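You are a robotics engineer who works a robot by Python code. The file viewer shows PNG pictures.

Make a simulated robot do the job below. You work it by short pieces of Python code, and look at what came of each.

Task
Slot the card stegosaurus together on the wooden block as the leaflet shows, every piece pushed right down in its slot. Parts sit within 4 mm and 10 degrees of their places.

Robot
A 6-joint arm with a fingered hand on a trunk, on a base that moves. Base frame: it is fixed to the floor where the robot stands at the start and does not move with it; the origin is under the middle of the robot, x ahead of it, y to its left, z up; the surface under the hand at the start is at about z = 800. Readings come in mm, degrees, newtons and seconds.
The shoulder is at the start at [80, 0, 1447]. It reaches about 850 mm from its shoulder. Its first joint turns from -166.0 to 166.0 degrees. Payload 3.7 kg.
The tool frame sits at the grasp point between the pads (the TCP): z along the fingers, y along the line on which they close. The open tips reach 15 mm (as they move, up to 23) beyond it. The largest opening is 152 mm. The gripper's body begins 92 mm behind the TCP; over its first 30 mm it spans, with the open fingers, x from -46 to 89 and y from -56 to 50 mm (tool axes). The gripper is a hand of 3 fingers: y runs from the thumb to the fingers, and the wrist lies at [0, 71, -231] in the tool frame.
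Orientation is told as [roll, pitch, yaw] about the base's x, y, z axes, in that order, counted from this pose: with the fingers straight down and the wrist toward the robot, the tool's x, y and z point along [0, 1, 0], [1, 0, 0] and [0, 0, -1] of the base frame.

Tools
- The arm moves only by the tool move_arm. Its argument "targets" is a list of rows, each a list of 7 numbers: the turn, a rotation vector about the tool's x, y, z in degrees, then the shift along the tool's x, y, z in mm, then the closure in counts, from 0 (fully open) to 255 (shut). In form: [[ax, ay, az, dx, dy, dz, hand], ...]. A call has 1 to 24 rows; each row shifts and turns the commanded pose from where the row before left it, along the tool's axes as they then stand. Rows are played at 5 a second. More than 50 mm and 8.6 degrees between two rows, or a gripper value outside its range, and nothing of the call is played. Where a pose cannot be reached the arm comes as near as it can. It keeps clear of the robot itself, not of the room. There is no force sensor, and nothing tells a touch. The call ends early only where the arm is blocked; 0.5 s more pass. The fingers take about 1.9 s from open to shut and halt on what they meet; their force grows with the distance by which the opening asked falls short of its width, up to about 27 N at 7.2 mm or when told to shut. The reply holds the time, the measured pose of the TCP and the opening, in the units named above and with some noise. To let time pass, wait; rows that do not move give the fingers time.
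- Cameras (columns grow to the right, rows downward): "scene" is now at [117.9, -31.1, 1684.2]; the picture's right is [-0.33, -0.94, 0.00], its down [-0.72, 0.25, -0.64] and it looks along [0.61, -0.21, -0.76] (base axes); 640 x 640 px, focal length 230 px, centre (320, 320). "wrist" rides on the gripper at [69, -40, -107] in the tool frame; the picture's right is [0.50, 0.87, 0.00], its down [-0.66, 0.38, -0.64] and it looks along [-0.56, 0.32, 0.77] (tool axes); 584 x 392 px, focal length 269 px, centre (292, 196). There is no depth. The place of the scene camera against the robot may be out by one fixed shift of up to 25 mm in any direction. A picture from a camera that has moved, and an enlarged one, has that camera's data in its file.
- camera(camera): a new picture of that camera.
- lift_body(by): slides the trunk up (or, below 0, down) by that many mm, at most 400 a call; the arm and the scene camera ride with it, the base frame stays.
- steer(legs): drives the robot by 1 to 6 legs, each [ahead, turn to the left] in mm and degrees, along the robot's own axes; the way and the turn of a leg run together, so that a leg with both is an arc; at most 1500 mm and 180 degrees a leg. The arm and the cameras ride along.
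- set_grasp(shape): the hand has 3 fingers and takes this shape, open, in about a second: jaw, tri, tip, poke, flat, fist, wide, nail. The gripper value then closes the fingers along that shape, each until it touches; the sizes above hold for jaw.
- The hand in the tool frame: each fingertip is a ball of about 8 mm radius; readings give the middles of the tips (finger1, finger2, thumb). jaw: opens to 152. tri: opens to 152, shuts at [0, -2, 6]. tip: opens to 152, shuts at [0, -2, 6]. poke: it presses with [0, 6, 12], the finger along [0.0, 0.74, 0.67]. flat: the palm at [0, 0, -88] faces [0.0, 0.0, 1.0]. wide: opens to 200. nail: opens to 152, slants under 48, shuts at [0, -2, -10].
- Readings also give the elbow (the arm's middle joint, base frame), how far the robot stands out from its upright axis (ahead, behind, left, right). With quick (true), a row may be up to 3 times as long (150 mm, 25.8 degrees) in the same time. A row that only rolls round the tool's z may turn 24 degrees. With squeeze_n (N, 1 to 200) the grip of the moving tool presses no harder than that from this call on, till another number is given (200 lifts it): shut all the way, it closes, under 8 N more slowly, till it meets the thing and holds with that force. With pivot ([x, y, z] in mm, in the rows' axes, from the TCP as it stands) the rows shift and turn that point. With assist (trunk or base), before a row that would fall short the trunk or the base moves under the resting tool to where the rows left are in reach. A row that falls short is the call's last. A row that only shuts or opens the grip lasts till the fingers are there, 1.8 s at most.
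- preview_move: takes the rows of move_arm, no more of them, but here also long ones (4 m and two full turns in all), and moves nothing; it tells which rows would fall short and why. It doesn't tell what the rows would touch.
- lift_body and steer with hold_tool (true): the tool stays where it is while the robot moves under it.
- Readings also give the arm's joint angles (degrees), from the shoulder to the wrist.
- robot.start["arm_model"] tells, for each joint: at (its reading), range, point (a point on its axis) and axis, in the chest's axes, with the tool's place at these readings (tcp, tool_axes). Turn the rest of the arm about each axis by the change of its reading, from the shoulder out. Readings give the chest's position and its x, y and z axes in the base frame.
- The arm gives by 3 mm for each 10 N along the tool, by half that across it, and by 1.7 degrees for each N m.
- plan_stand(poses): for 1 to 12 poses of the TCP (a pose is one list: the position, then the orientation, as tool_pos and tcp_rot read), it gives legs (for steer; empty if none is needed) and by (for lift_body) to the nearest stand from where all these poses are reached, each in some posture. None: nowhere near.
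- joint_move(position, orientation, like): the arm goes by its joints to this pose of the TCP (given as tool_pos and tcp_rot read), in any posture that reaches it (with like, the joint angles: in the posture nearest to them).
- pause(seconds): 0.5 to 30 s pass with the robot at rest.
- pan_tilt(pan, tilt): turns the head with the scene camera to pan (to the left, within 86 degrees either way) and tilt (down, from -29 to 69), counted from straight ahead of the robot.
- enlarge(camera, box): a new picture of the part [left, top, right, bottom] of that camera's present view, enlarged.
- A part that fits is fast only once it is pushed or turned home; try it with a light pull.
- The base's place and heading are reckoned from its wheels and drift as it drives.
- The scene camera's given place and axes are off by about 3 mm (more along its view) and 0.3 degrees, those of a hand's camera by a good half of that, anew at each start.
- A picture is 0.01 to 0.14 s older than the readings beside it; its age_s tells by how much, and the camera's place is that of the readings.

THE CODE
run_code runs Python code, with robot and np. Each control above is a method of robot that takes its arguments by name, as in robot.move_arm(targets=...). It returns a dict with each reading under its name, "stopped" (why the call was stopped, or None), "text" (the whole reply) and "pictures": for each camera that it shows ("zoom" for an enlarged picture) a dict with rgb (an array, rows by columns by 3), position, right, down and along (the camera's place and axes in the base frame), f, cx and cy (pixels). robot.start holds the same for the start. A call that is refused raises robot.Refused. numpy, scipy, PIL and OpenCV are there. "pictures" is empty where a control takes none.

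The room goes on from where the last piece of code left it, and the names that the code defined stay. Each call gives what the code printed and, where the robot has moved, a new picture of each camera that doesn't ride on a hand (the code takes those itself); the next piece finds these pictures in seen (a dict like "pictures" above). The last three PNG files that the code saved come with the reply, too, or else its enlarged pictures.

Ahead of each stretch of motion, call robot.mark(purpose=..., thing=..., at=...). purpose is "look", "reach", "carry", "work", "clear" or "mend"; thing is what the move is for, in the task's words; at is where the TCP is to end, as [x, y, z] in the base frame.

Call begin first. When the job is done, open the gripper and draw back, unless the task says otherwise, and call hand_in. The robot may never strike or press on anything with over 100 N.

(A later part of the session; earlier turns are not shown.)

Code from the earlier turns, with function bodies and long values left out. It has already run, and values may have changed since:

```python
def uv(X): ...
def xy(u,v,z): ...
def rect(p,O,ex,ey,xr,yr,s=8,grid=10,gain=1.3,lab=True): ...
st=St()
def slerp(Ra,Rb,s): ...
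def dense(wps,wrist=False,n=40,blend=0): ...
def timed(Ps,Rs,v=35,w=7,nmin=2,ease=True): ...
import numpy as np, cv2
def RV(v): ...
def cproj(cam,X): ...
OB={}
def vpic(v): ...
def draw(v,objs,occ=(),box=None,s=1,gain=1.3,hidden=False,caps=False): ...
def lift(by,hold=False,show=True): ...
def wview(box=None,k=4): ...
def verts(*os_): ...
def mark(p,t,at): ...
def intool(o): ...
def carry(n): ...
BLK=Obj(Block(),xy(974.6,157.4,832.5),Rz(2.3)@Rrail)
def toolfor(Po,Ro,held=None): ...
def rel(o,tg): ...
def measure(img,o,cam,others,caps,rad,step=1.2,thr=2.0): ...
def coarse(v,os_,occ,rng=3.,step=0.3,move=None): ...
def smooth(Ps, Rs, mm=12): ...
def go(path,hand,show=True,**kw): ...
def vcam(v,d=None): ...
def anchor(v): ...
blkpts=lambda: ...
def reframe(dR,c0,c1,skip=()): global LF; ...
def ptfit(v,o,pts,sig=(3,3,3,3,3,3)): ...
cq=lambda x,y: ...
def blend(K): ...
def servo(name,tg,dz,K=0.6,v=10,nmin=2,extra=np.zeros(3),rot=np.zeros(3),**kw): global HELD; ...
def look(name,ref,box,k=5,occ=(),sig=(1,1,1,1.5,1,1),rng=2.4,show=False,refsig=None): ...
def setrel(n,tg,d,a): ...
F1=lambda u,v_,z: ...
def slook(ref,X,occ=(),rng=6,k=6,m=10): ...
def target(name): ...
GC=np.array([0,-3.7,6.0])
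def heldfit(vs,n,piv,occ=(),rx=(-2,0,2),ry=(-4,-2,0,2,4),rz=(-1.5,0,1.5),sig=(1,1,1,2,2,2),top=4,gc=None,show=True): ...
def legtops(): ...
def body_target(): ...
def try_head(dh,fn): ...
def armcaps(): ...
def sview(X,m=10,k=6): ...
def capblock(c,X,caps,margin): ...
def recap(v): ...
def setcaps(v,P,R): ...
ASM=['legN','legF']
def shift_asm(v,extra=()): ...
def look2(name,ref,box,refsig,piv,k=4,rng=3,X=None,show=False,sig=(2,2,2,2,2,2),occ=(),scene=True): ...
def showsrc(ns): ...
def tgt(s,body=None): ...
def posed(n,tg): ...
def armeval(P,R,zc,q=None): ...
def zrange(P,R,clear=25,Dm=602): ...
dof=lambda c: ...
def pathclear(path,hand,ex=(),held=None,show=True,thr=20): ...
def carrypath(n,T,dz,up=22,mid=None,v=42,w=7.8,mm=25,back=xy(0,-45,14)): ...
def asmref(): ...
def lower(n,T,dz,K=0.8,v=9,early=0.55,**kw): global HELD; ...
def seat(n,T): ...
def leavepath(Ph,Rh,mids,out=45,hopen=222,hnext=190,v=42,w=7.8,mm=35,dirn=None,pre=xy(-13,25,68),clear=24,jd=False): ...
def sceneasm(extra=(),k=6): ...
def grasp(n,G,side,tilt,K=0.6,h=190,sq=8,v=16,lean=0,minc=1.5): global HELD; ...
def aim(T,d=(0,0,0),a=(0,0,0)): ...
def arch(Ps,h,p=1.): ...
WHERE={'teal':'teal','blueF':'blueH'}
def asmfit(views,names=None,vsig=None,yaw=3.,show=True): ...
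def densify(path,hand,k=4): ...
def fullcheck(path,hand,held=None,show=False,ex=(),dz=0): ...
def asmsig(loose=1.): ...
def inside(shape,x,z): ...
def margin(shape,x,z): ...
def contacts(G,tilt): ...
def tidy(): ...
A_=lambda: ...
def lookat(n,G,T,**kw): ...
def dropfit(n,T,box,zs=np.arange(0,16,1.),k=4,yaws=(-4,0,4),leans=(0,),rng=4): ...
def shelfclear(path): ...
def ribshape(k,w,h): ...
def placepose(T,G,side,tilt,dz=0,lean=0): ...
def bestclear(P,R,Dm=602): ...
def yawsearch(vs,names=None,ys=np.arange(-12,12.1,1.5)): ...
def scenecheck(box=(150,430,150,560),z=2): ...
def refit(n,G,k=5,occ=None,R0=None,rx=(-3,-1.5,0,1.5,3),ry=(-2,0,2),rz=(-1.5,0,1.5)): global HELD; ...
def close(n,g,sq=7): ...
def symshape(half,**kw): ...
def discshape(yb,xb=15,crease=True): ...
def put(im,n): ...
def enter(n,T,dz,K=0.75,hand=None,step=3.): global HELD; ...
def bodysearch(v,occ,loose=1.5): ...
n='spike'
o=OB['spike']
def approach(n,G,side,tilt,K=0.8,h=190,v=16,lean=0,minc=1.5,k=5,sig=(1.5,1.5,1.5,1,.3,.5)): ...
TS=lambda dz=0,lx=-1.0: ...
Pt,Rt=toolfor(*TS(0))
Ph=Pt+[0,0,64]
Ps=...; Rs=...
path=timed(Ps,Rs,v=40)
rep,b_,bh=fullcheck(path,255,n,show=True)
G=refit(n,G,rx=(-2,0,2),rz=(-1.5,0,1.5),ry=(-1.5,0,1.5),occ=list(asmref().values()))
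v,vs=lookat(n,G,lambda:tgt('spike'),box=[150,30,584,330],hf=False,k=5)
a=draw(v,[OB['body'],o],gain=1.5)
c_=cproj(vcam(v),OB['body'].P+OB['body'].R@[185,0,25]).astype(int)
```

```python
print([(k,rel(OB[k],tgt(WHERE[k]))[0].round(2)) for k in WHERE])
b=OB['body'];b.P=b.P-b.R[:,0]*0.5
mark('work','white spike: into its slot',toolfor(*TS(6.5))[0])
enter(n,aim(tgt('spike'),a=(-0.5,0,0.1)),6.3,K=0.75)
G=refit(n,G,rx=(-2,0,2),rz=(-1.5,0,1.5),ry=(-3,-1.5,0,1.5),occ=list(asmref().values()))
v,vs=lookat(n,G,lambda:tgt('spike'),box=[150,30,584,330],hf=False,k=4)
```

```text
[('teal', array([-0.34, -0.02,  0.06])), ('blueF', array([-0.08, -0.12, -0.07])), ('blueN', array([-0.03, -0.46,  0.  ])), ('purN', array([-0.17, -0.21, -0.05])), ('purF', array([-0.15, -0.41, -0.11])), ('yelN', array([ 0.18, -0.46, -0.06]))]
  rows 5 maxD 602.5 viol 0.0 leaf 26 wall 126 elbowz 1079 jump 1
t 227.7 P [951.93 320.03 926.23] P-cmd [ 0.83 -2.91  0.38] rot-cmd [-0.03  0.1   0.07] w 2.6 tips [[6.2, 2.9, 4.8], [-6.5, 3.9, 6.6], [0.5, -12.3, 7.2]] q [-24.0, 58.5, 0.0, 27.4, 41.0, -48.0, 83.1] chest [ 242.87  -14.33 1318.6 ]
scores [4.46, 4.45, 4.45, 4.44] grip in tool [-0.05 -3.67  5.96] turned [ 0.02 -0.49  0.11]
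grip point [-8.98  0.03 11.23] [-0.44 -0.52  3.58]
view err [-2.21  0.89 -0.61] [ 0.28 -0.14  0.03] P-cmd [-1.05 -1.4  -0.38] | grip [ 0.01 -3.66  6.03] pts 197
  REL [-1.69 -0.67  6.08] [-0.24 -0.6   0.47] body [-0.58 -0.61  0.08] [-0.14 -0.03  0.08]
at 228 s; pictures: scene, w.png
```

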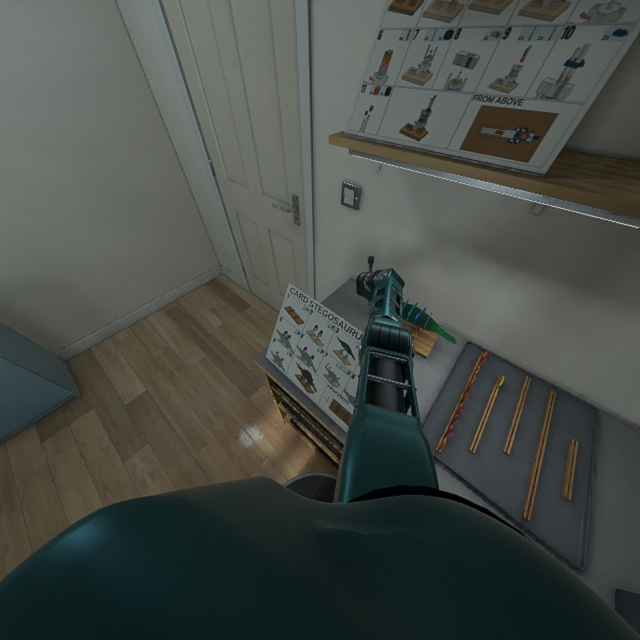

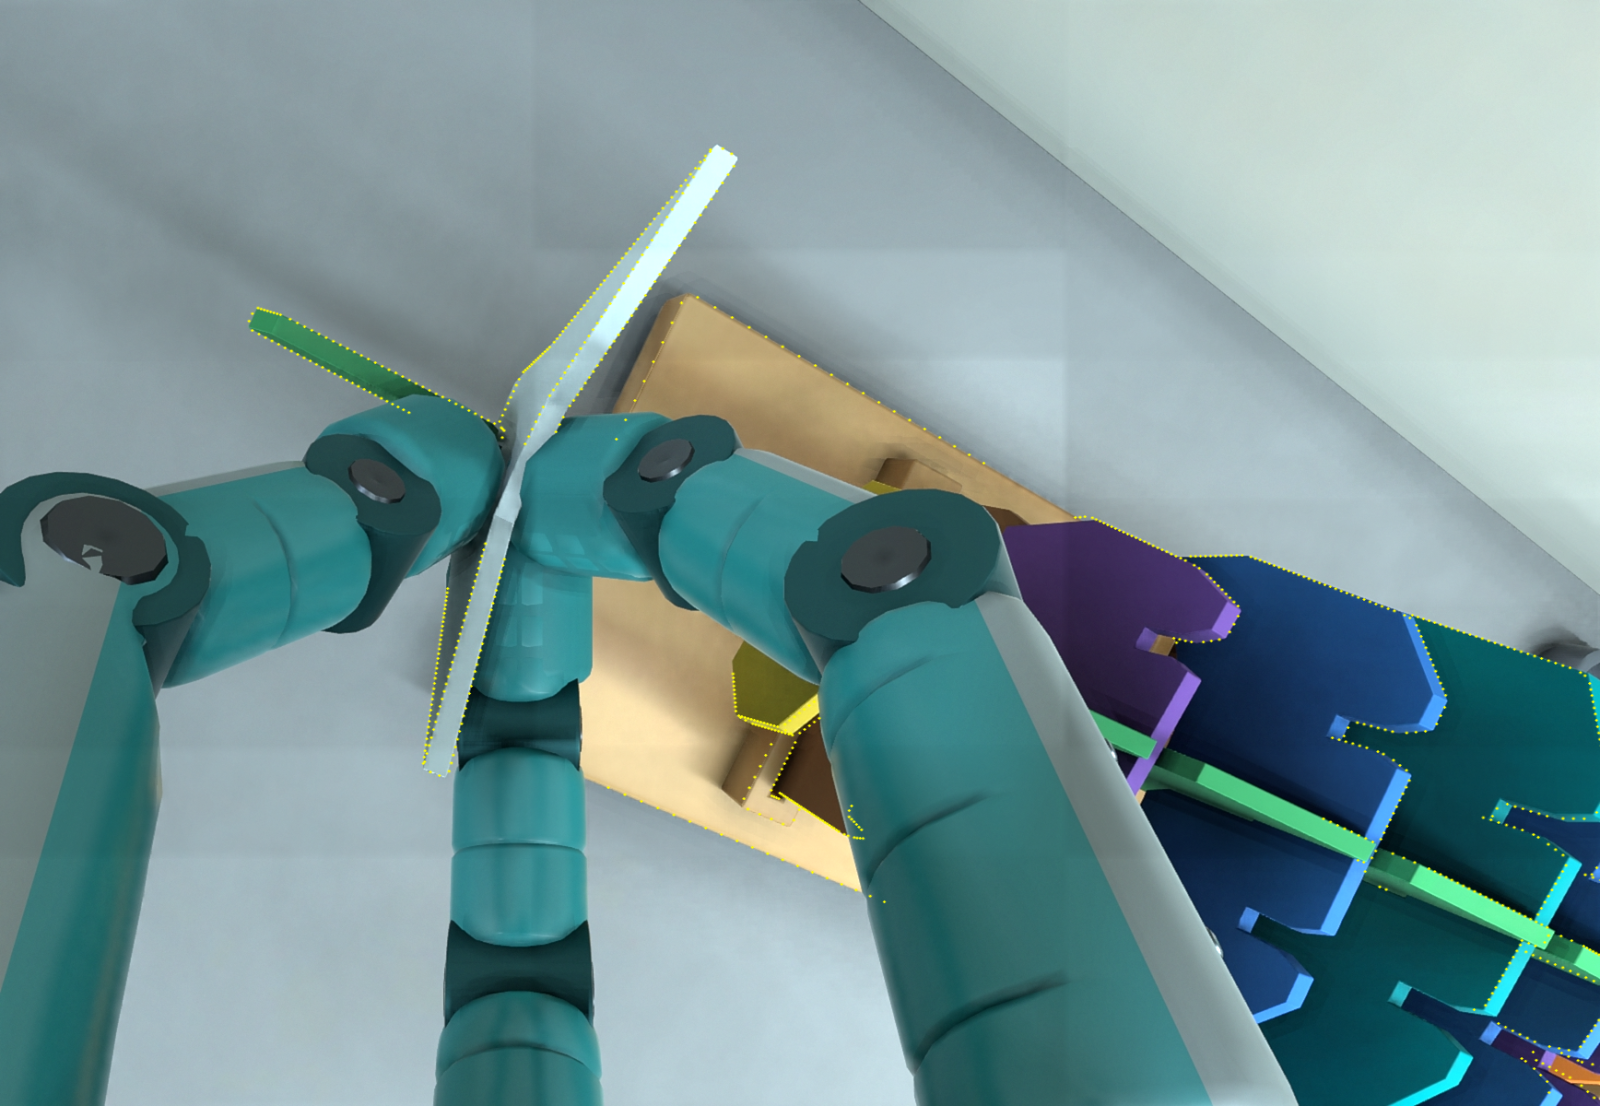

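```python
v6=wview([215,100,312,165],6);v6['e']=v['e'].copy();setcaps(v6,*recap(v6))
a=cv2.resize(draw(v6,[],gain=1.8),None,fx=2,fy=2,interpolation=cv2.INTER_CUBIC);a2=a.copy();cam=vcam(v6)
for ob,col in ((o,(255,0,0)),(OB['body'],(255,255,0))):
    for s_ in (-1.5,1.5):
        p=ob.shape.p;X=ob.P+np.c_[p[:,0],np.full(len(p),s_),p[:,1]]@ob.R.T;q=cproj(cam,X)*2
        for i in range(len(q)):
            if np.abs(q[[i-1,i]]).max()<5000: cv2.line(a2,tuple(np.round(q[i-1]*16).astype(int)),tuple(np.round(q[i]*16).astype(int)),col,1,cv2.LINE_AA,4)
put(a,'w.png');put(a2,'w0.png')
```

```text
at 228 s; pictures: w.png, w0.png
```

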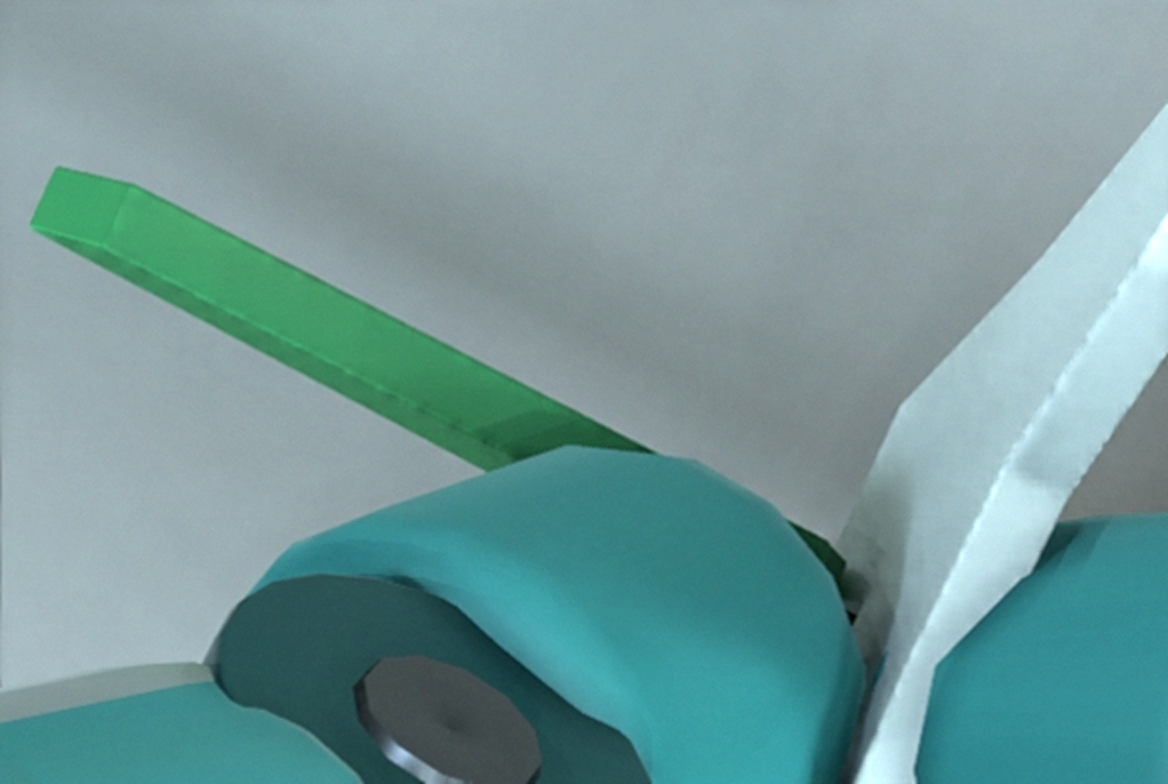

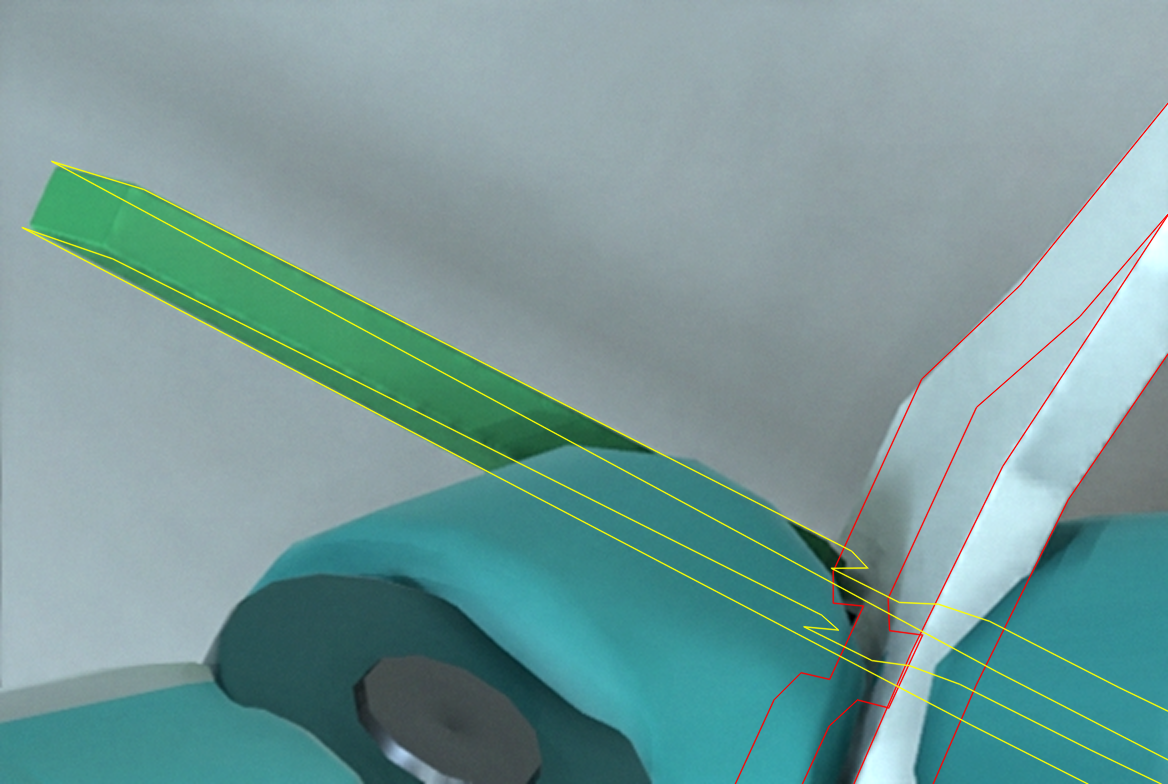

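```python
vs=sview(blkpts()+list(verts(OB['body'])+[0,0,25])+list(verts(OB['body'])));vs['e']=np.r_[xy(-2.6,3.5,1.9),0,0,0]
put(cv2.resize(draw(vs,list(asmref().values()),[o],gain=1.6),None,fx=2,fy=2,interpolation=cv2.INTER_CUBIC),'s.png')
```

```text
at 228 s; pictures: s.png
```

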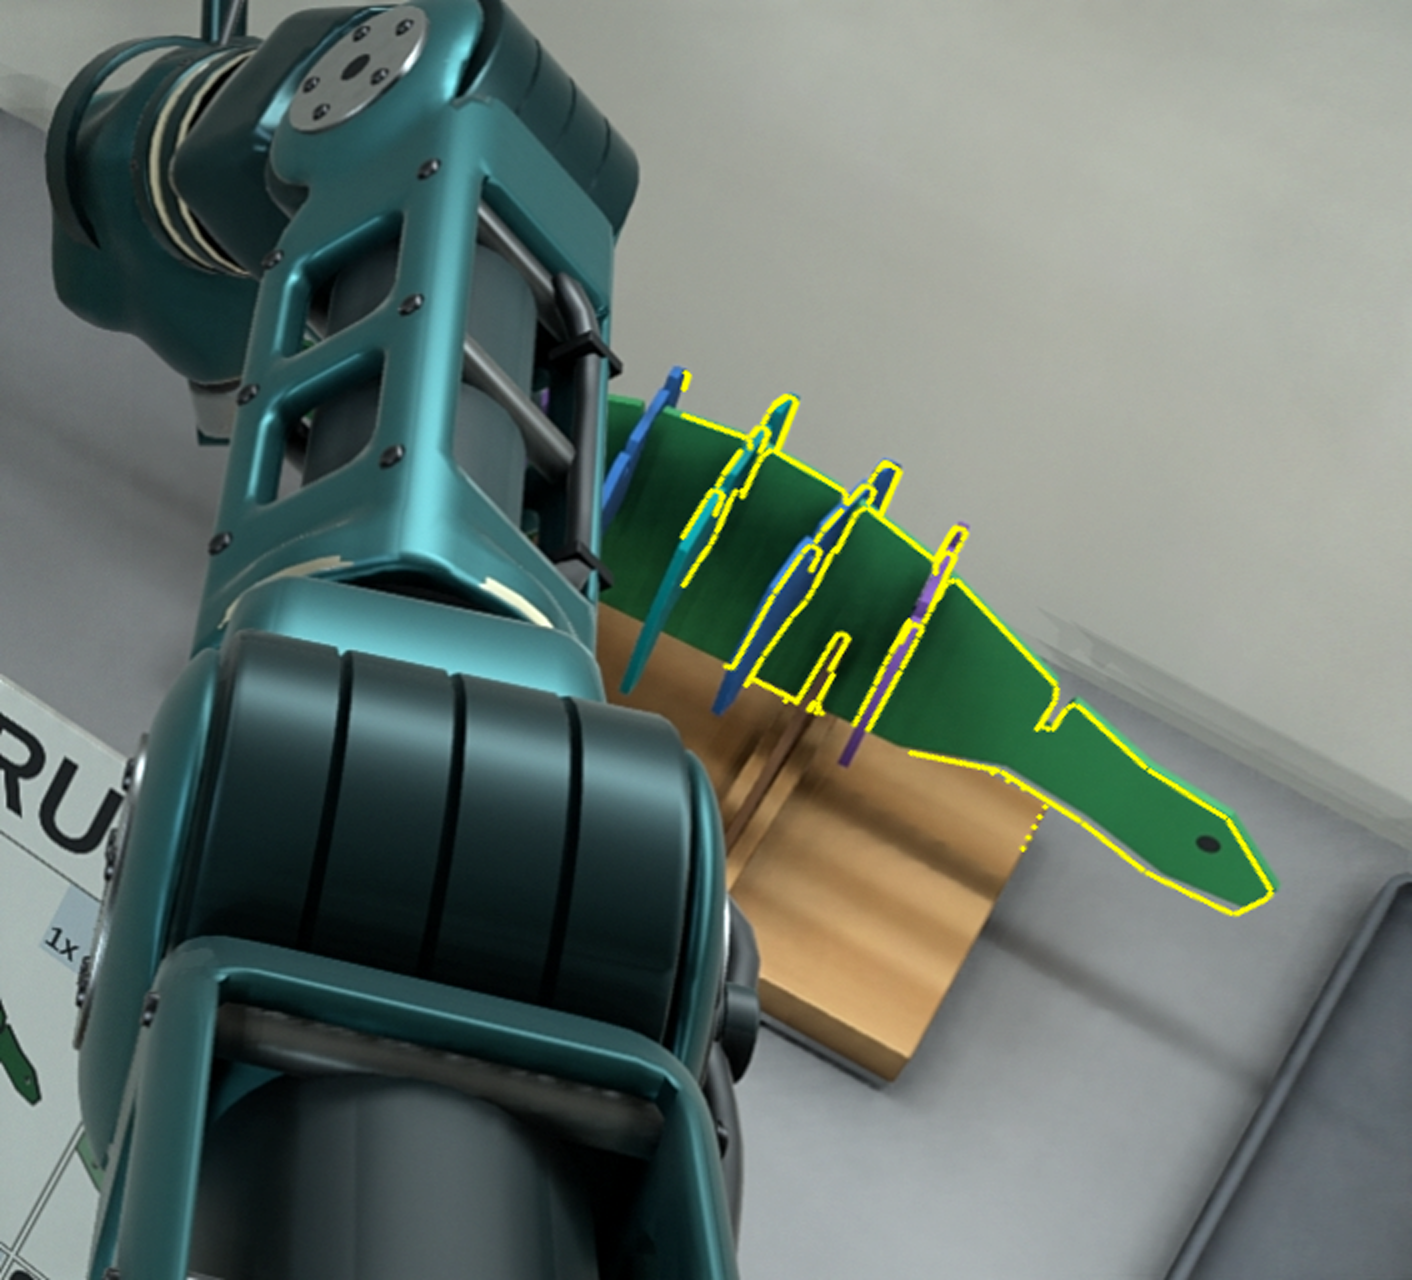

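```python
def gfit(views,groups,fixed=(),occ=(),vsig=None,rads=(1.5,1,.6,.4),step=1.2):
    """groups: (objects, pivot, axes, sigma6), applied in order; an object may be in several groups"""
    objs=[]
    for g in groups: objs+=[x for x in g[0] if not any(x is y for y in objs)]
    objs+=list(fixed);allo=objs+list(occ);B0=[(x.P.copy(),x.R.copy()) for x in objs];ng=len(groups)
    vsig=vsig or [[4,4,3,.3,.3,.5] if v['kind']=='scene' else [2,2,2,.25,.25,.35] for v in views]
    sg=np.r_[np.ravel([g[3] for g in groups]),np.ravel(vsig)].astype(float);x=np.zeros(len(sg))
    for j,v in enumerate(views): x[6*(ng+j):6*(ng+j)+6]=v.get('e',np.zeros(6))/np.array(vsig[j])
    def apply(x):
        y=x*sg
        for ob,(P,R) in zip(objs,B0): ob.P,ob.R=P,R
        for i,(os_,c,A,_) in enumerate(groups):
            dR=A@RV(y[6*i+3:6*i+6])@A.T;t=A@y[6*i:6*i+3]
            for ob in os_: ob.P=dR@(ob.P-c)+c+t;ob.R=dR@ob.R
        for j,v in enumerate(views): v['e']=y[6*(ng+j):6*(ng+j)+6].copy()
    I=np.eye(len(x));H=I;apply(x)
    for rad in rads:
        ms=[]
        for vi,v in enumerate(views):
            cam=vcam(v)
            for ob in objs:
                ppm=cam[2]/max(np.linalg.norm(ob.P-cam[0]),60);m=measure(v['img'],ob,cam,allo,v['caps'],max(rad*ppm,1.6),step)
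                if m is not None and len(m['P'])>2: ms.append((vi,ob,m,ppm))
        def rs(x):
            apply(x);cs=[vcam(v) for v in views]
            return np.concatenate([np.sum((cproj(cs[vi],ob.P+m['P']@ob.R.T)-m['q'])*m['n'],1)/np.hypot(0.5,0.12*ppm) for vi,ob,m,ppm in ms])
        for it in range(6):
            r=rs(x)
            if it%3==0: J=np.array([(rs(x+1e-3*I[k])-r)/1e-3 if sg[k]>0 else 0*r for k in range(len(x))]).T
            c=max(1.2,rad*2.5*0.6**it);w=1/(1+(r/c)**2)**2/3;H=J.T@(w[:,None]*J)+I;x=x-np.linalg.solve(H,J.T@(w*r)+x)
        r=rs(x)
    sd=np.sqrt(np.diag(np.linalg.inv(H)))*sg
    return (x*sg).reshape(-1,6),sd.reshape(-1,6),(int((abs(r)<1.5).sum()),len(r))
def resetasm(dx=-0.2,dy=-0.5,yaw=0.25):
    ys={k:rel(OB[k],tgt(WHERE[k]))[1][2] for k in WHERE if k in ASM};b=OB['body'];b.P,b.R=aim(target('body'),(dx,dy,0.1),(-0.1,0,yaw))
    for k,y in ys.items(): OB[k].P,OB[k].R=aim(tgt(WHERE[k]),a=(0,0,y))
resetasm();grp=[OB[k] for k in ASM if k not in ('legN','legF')];b=OB['body']
for p0 in (0,1,2):
    resetasm();c=b.P+b.R@[45,0,0];dR=b.R@RV([0,p0,0])@b.R.T
    for ob in grp: ob.P=dR@(ob.P-c)+c;ob.R=dR@ob.R
    v['e']=np.r_[xy(-1.7,2,-.2),0,0,0];st.P,st.R=recap(v);carry(n);vs['e']=np.r_[xy(-2.6,3.5,1.9),0,0,0]
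    y,sd,cnt=gfit([v,vs],[(grp,c,b.R.copy(),[1.5,1.5,.5,1.5,1.5,.7]),([o],o.P.copy(),o.R.copy(),[2,2,2,2,2,2])],fixed=[BLK,OB['legN'],OB['legF']],rads=(2.5,1.5,1,.6,.4))
    print(p0,cnt,'body',*rel(b,target('body')),'sd',sd[0],'spike',*rel(o,tgt('spike')),'views',uv(v['e'][:3]),uv(vs['e'][:3]))
put(cv2.resize(draw(vs,list(asmref().values()),[o],gain=1.6),None,fx=2,fy=2,interpolation=cv2.INTER_CUBIC),'s.png');put(draw(v,[o]+list(asmref().values()),gain=1.5),'w.png')
```

```text
0 (901, 1099) body [ 0.78 -0.39  0.64] [0.49 1.06 0.04] sd [0.11 0.14 0.21 0.12 0.15 0.09] spike [-1.82 -0.89  8.7 ] [ 0.36 -1.14  0.65] views [-2.27  3.66 -0.67] [ 6.15  1.11 -2.53]
1 (1202, 1395) body [-0.88  0.31  1.44] [ 0.49  1.87 -0.22] sd [0.16 0.13 0.16 0.1  0.14 0.08] spike [-1.91 -0.68  9.74] [ 1.46 -1.2   0.76] views [-2.45  1.79 -0.92] [4.2  0.72 1.98]
2 (1204, 1392) body [-0.94  0.36  1.39] [ 0.49  1.86 -0.25] sd [0.15 0.13 0.16 0.1  0.14 0.07] spike [-1.91 -0.69  9.73] [ 1.46 -1.21  0.77] views [-2.41  1.72 -0.95] [4.38 0.74 2.07]
at 228 s; pictures: s.png, w.png
```

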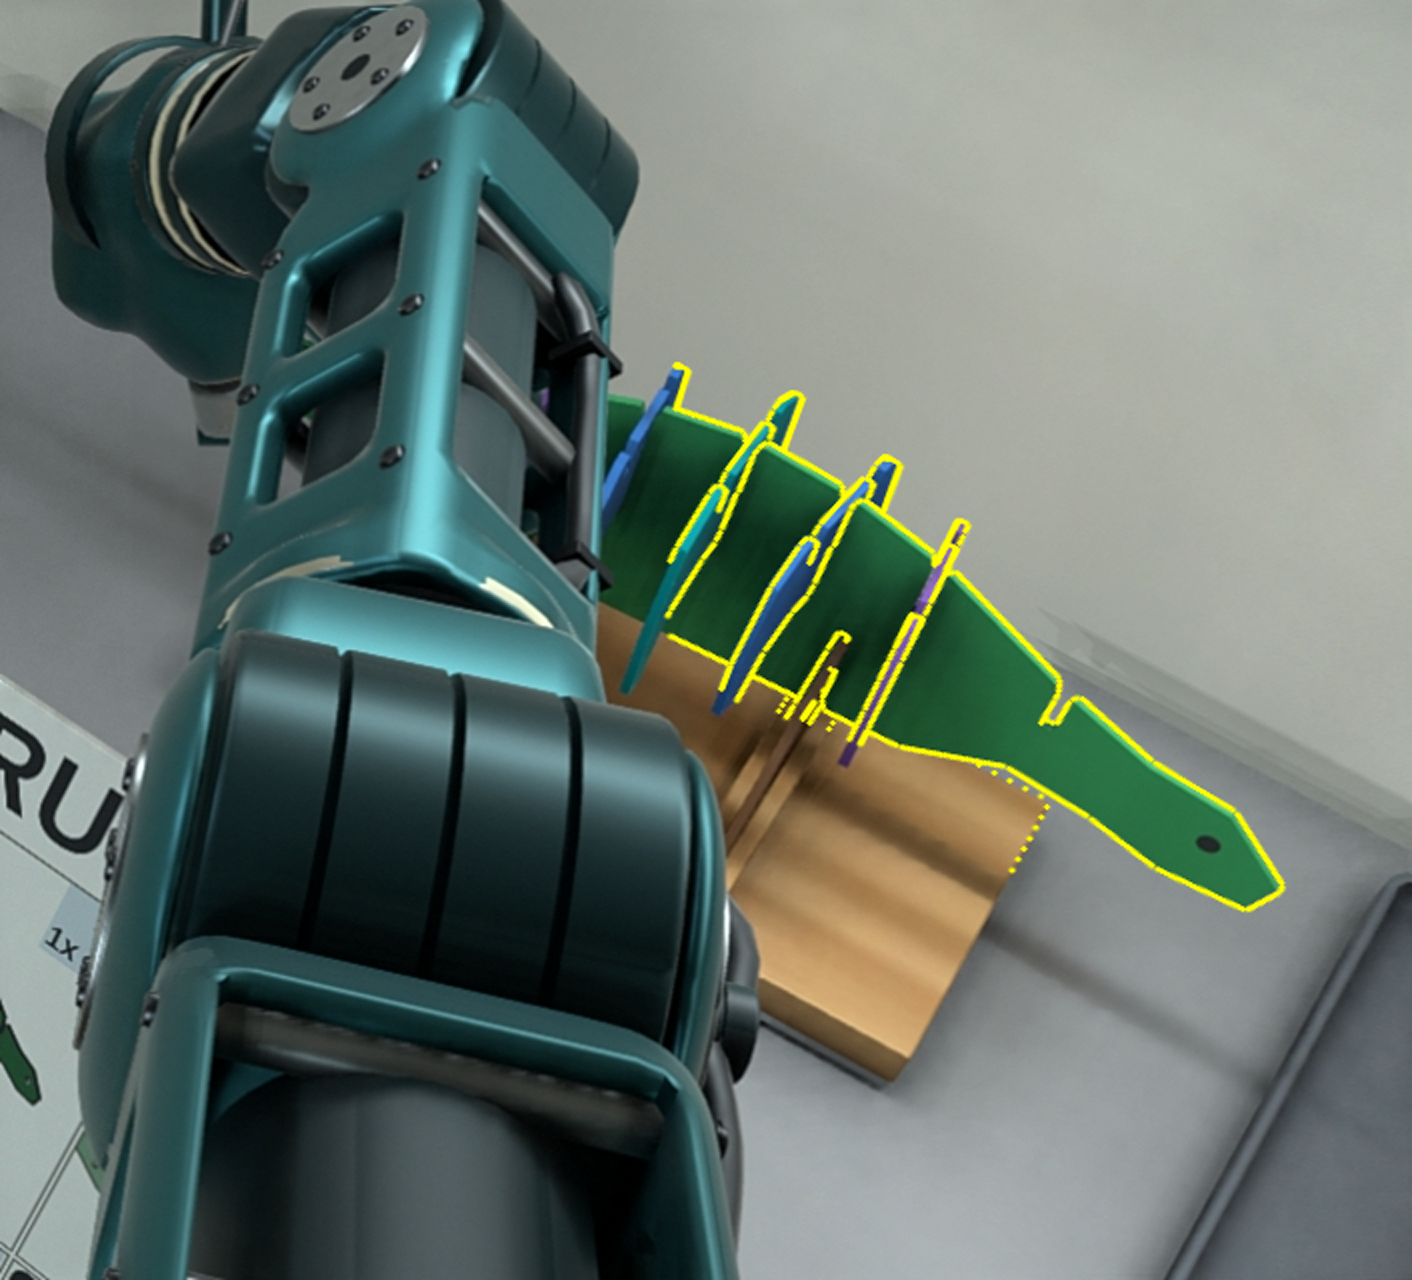

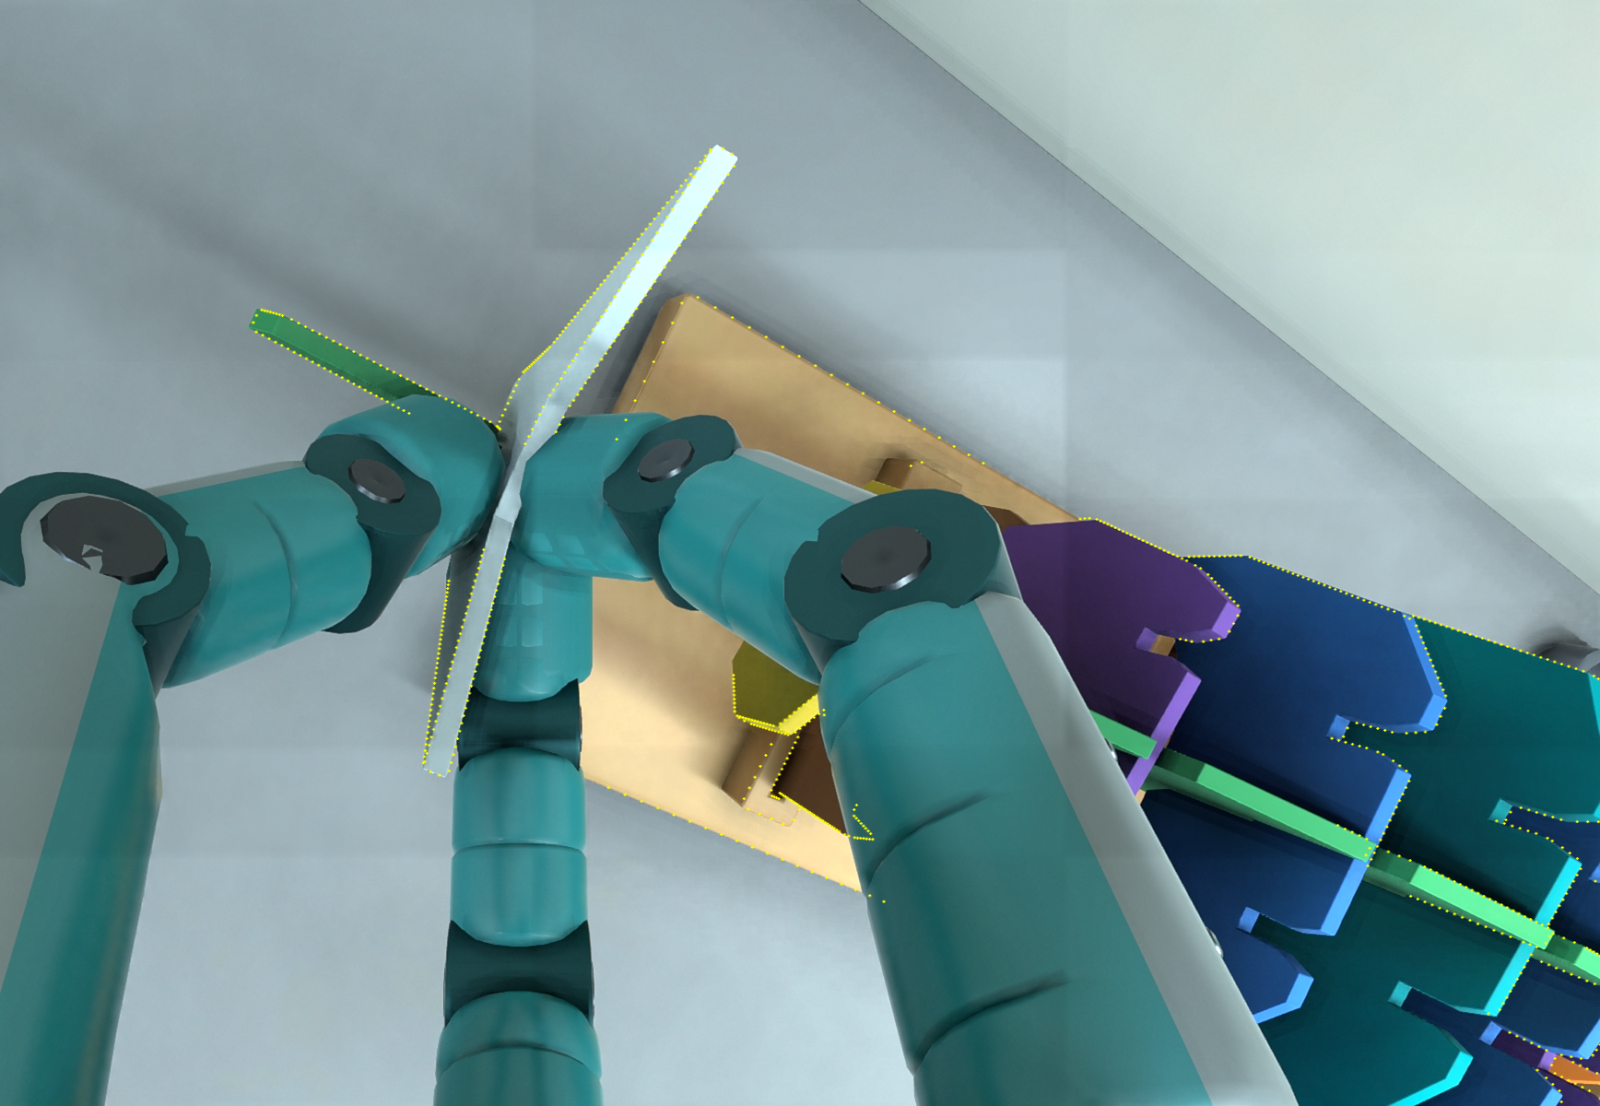

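```python
anchor(v);HELD=intool(o);resetasm(-0.3,-0.4,0.15)
Pw=toolfor(*aim(tgt('spike'),(0,0,11.5),(-0.3,-0.3,0.3)))[0];d_=Pw-st.P;print('shift',uv(d_))
P2=st.Pc+d_;mark('mend','white spike: lift off the slot floor and centre',P2)
r=go([(st.Pc+[0,0,4],st.Rc),(P2,st.Rc)],255);carry(n)
def kids(): return [OB[k] for k in ASM if k not in ('legN','legF')]
def glook(n,G,T,box,k=4,scene=False,pitch=0.15,rng=4,pic=True,hsig=(1,1,1,1.5,1.5,1.5),extra=()):
    """hand picture; body and everything on it move as one"""
    global HELD
    v=wview(box,k);st.P,st.R=v['TP'].copy(),v['TR'].copy();o=OB[n] if n else None;held=[o] if n else []
    if n: carry(n)
    ref=asmref();allo=list(ref.values());P0=[x.P.copy() for x in allo];d=coarse(v,allo,allo+held,rng,0.4)
    for x,p in zip(allo,P0): x.P=p
    v['e']=np.r_[-d,0,0,0];views=[v];vs=None
    if n: o.P=o.P-d
    if scene: vs=slook({'blk':BLK,'body':OB['body']},blkpts()+list(verts(OB['body'])+[0,0,45])+list(verts(OB['body'])),allo+held,rng=7);views.append(vs)
    b=OB['body']
    for it in range(2):
        for w_ in views: setcaps(w_,*recap(v))
        groups=list(extra() if callable(extra) else extra)+[(kids(),b.P.copy(),b.R.copy(),[1,.7,.05+pitch*.5,.8,pitch,.35])]+([([o],o.P.copy(),o.R.copy(),list(hsig))] if n else [])
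        y,sd,cnt=gfit(views,groups,fixed=[BLK,OB['legN'],OB['legF']],rads=(1.8,1.2,.7,.4) if it==0 else (.6,.4))
    anchor(v);print('fit',cnt,'view',uv(v['e'][:3]),'P-cmd',uv(st.P-st.Pc),'body',*rel(b,target('body')))
    if n: HELD=intool(o);print('  REL',*rel(o,T()),'grip',o.R.T@(st.P+st.R@GC-o.P))
    if pic:
        put(draw(v,held+allo,gain=1.5),'w.png')
        if vs: put(draw(vs,held+allo,gain=1.5),'s.png')
    return v,vs
G=refit(n,G,rx=(-2,0,2),rz=(-1.5,0,1.5),ry=(-3,-1.5,0,1.5),occ=list(asmref().values()))
v,vs=glook(n,G,lambda:tgt('spike'),[150,30,584,330],scene=True,pitch=0.7)
```

```text
shift [1.38 0.68 5.71]
t 228.6 P [952.42 321.65 931.2 ] P-cmd [-0.06 -1.99 -0.36] rot-cmd [0.02 0.01 0.05] w 2.2 tips [[6.2, 2.9, 4.8], [-6.5, 3.9, 6.6], [0.5, -12.3, 7.2]] q [-24.1, 59.4, 0.0, 26.7, 40.8, -48.0, 83.4] chest [ 242.95  -14.21 1318.6 ]
scores [4.31, 4.31, 4.29, 4.29] grip in tool [ 0.05 -3.71  5.97] turned [-0.5  -0.04 -0.19]
grip point [-9.   -0.01 11.17] [-0.88 -0.69  3.35]
scene shift at objects [3.26 3.75 0.06]
fit (911, 1141) view [-0.99  3.4   1.62] P-cmd [-0.58  1.62  1.21] body [-0.19  0.17  0.89] [-0.24  0.06 -0.33]
  REL [ 0.11  2.36 12.56] [-0.75 -0.27  0.63] grip [-9.09  0.02 11.48]
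at 229 s; pictures: scene, w.png, s.png
```

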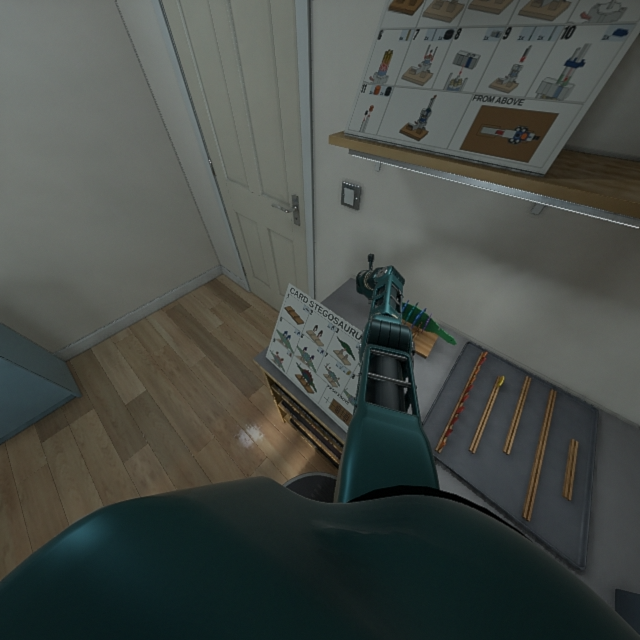

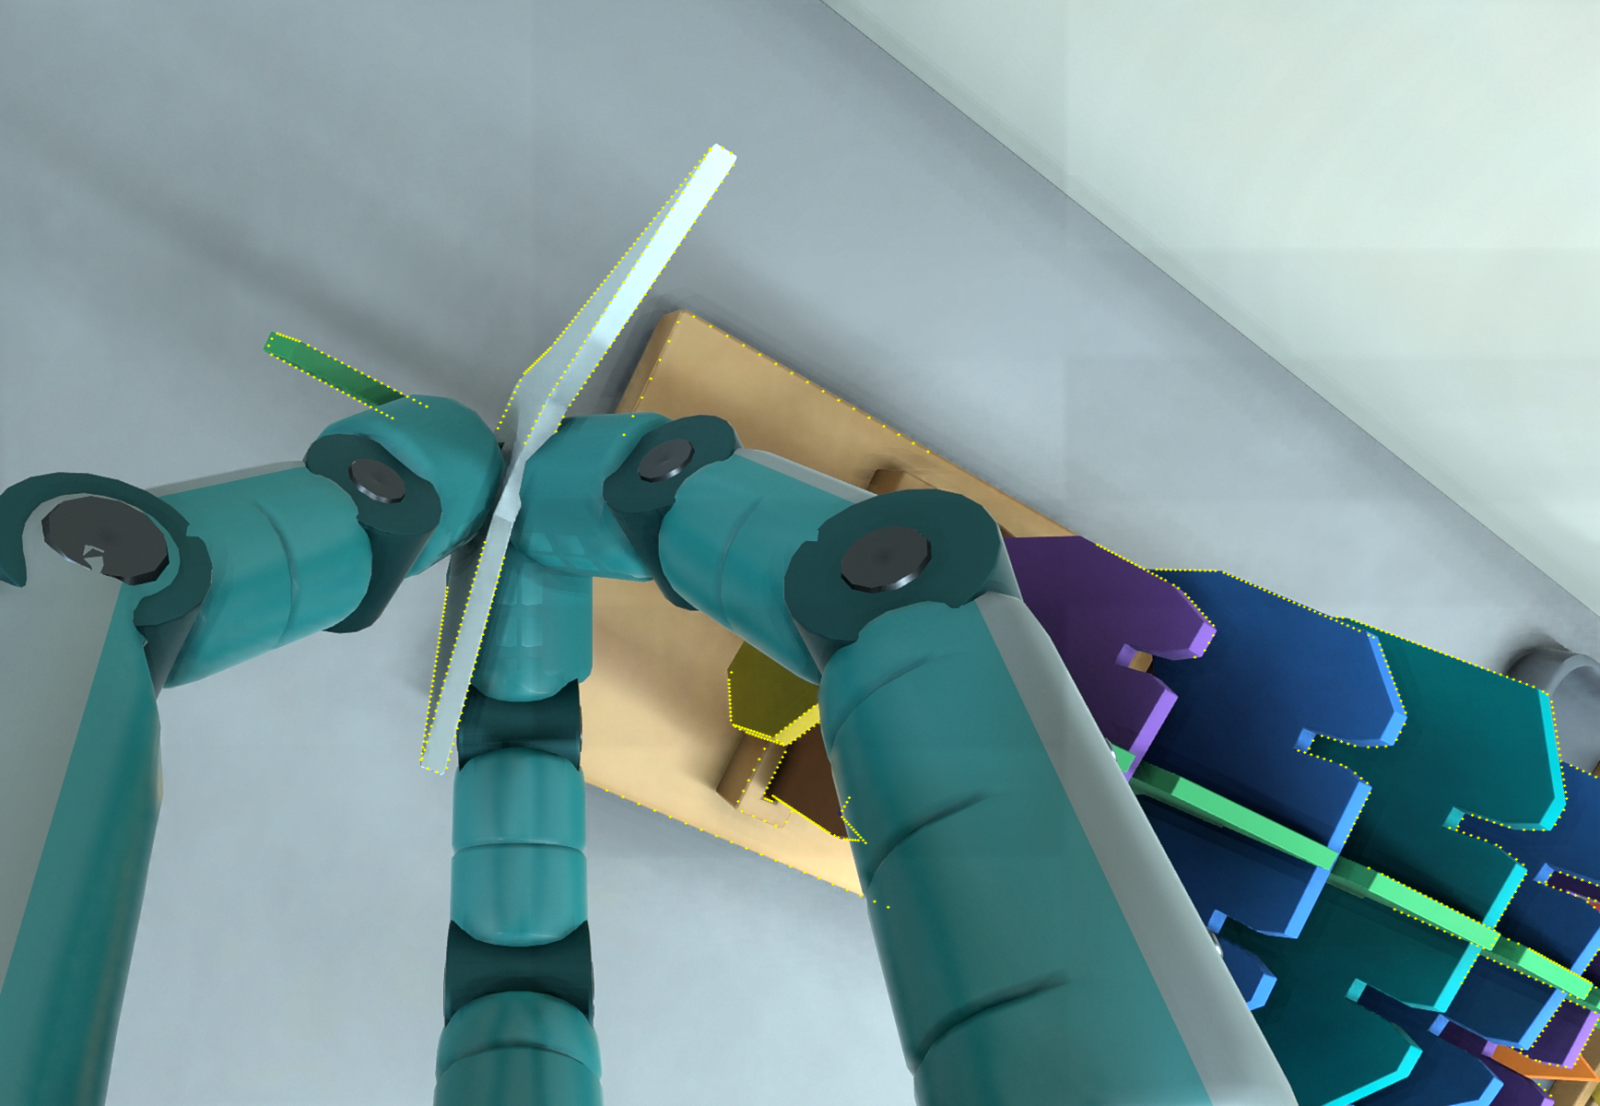

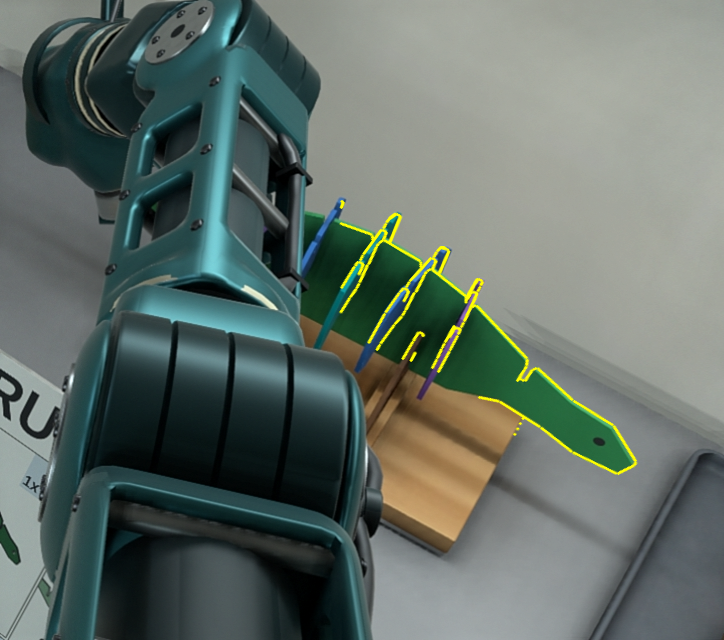

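```python
def tipcheck(v):
    v6=wview([215,100,312,165],6);v6['e']=v['e'].copy();setcaps(v6,*recap(v6));b=OB['body'];cam=vcam(v6)
    im=rect(vpic(v6),b.P+b.R@[0,0,20.4],b.R[:,0],b.R[:,1],(175,205),(-6,6),30,grid=0,gain=1.6)
    g_=im.astype(float);pr=(g_[:,:,1]-g_[:,:,0])[150:210].mean(0);xs=175+np.arange(len(pr))/30;e=xs[np.argmin(np.diff(cv2.GaussianBlur(pr[None],(0,0),3)[0])[600:])+600]
    pc=(g_[:,:,1]-g_[:,:,0])[:,500:650].mean(1);dd=np.diff(cv2.GaussianBlur(pc[None],(0,0),3)[0]);ys=6-np.array([dd.argmax(),dd.argmin()])/30
    print('tip at',round(e,2),'(model 199.3); sides',ys);put(im,'w0.png');return e-199.3
ex=tipcheck(v);print('spike y by the tip',rel(o,tgt('spike'))[0][1]-ex)
```

```text
tip at 200.27 (model 199.3); sides [ 1.63 -2.  ]
spike y by the tip 1.3890376471465604
at 229 s; pictures: w0.png
```

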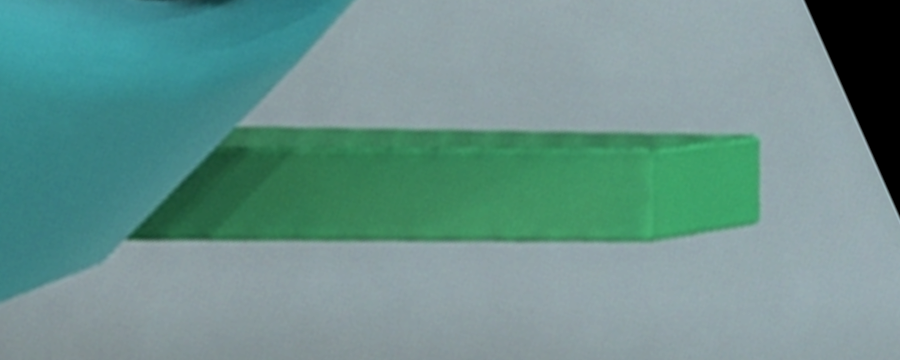

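```python
b=OB['body']
for ob in kids(): ob.P=ob.P+b.R[:,0]*0.6-[0,0,0.75]
r=go([(st.Pc-b.R[:,0]*1.7+[0,0,0.3],st.Rc)],255);carry(n)
v,vs=glook(n,G,lambda:tgt('spike'),[150,30,584,330],scene=True,pitch=0.1);ex=tipcheck(v);print('spike y by the tip (199.65)',rel(o,tgt('spike'))[0][1]-ex+0.35)
```

```text
t 229.3 P [953.52 320.38 930.85] P-cmd [ 0.97 -1.56 -1.  ] rot-cmd [0.1  0.13 0.1 ] w 2.8 tips [[6.2, 2.9, 4.8], [-6.5, 3.9, 6.6], [0.5, -12.3, 7.2]] q [-24.0, 59.0, 0.0, 27.6, 40.6, -48.5, 83.7] chest [ 242.99  -14.4  1318.6 ]
scene shift at objects [-2.63  4.29  1.75]
fit (1097, 1266) view [-1.28  3.09  0.38] P-cmd [-0.48  1.42 -0.6 ] body [ 0.04 -0.1   0.15] [ 0.12  0.04 -0.  ]
  REL [ 0.49  0.37 11.68] [-0.51 -0.08  0.69] grip [-9.05 -0.01 11.41]
tip at 200.07 (model 199.3); sides [ 1.6  -1.97]
spike y by the tip (199.65) -0.05040679999886161
at 229 s; pictures: scene, w.png, s.png, w0.png
```

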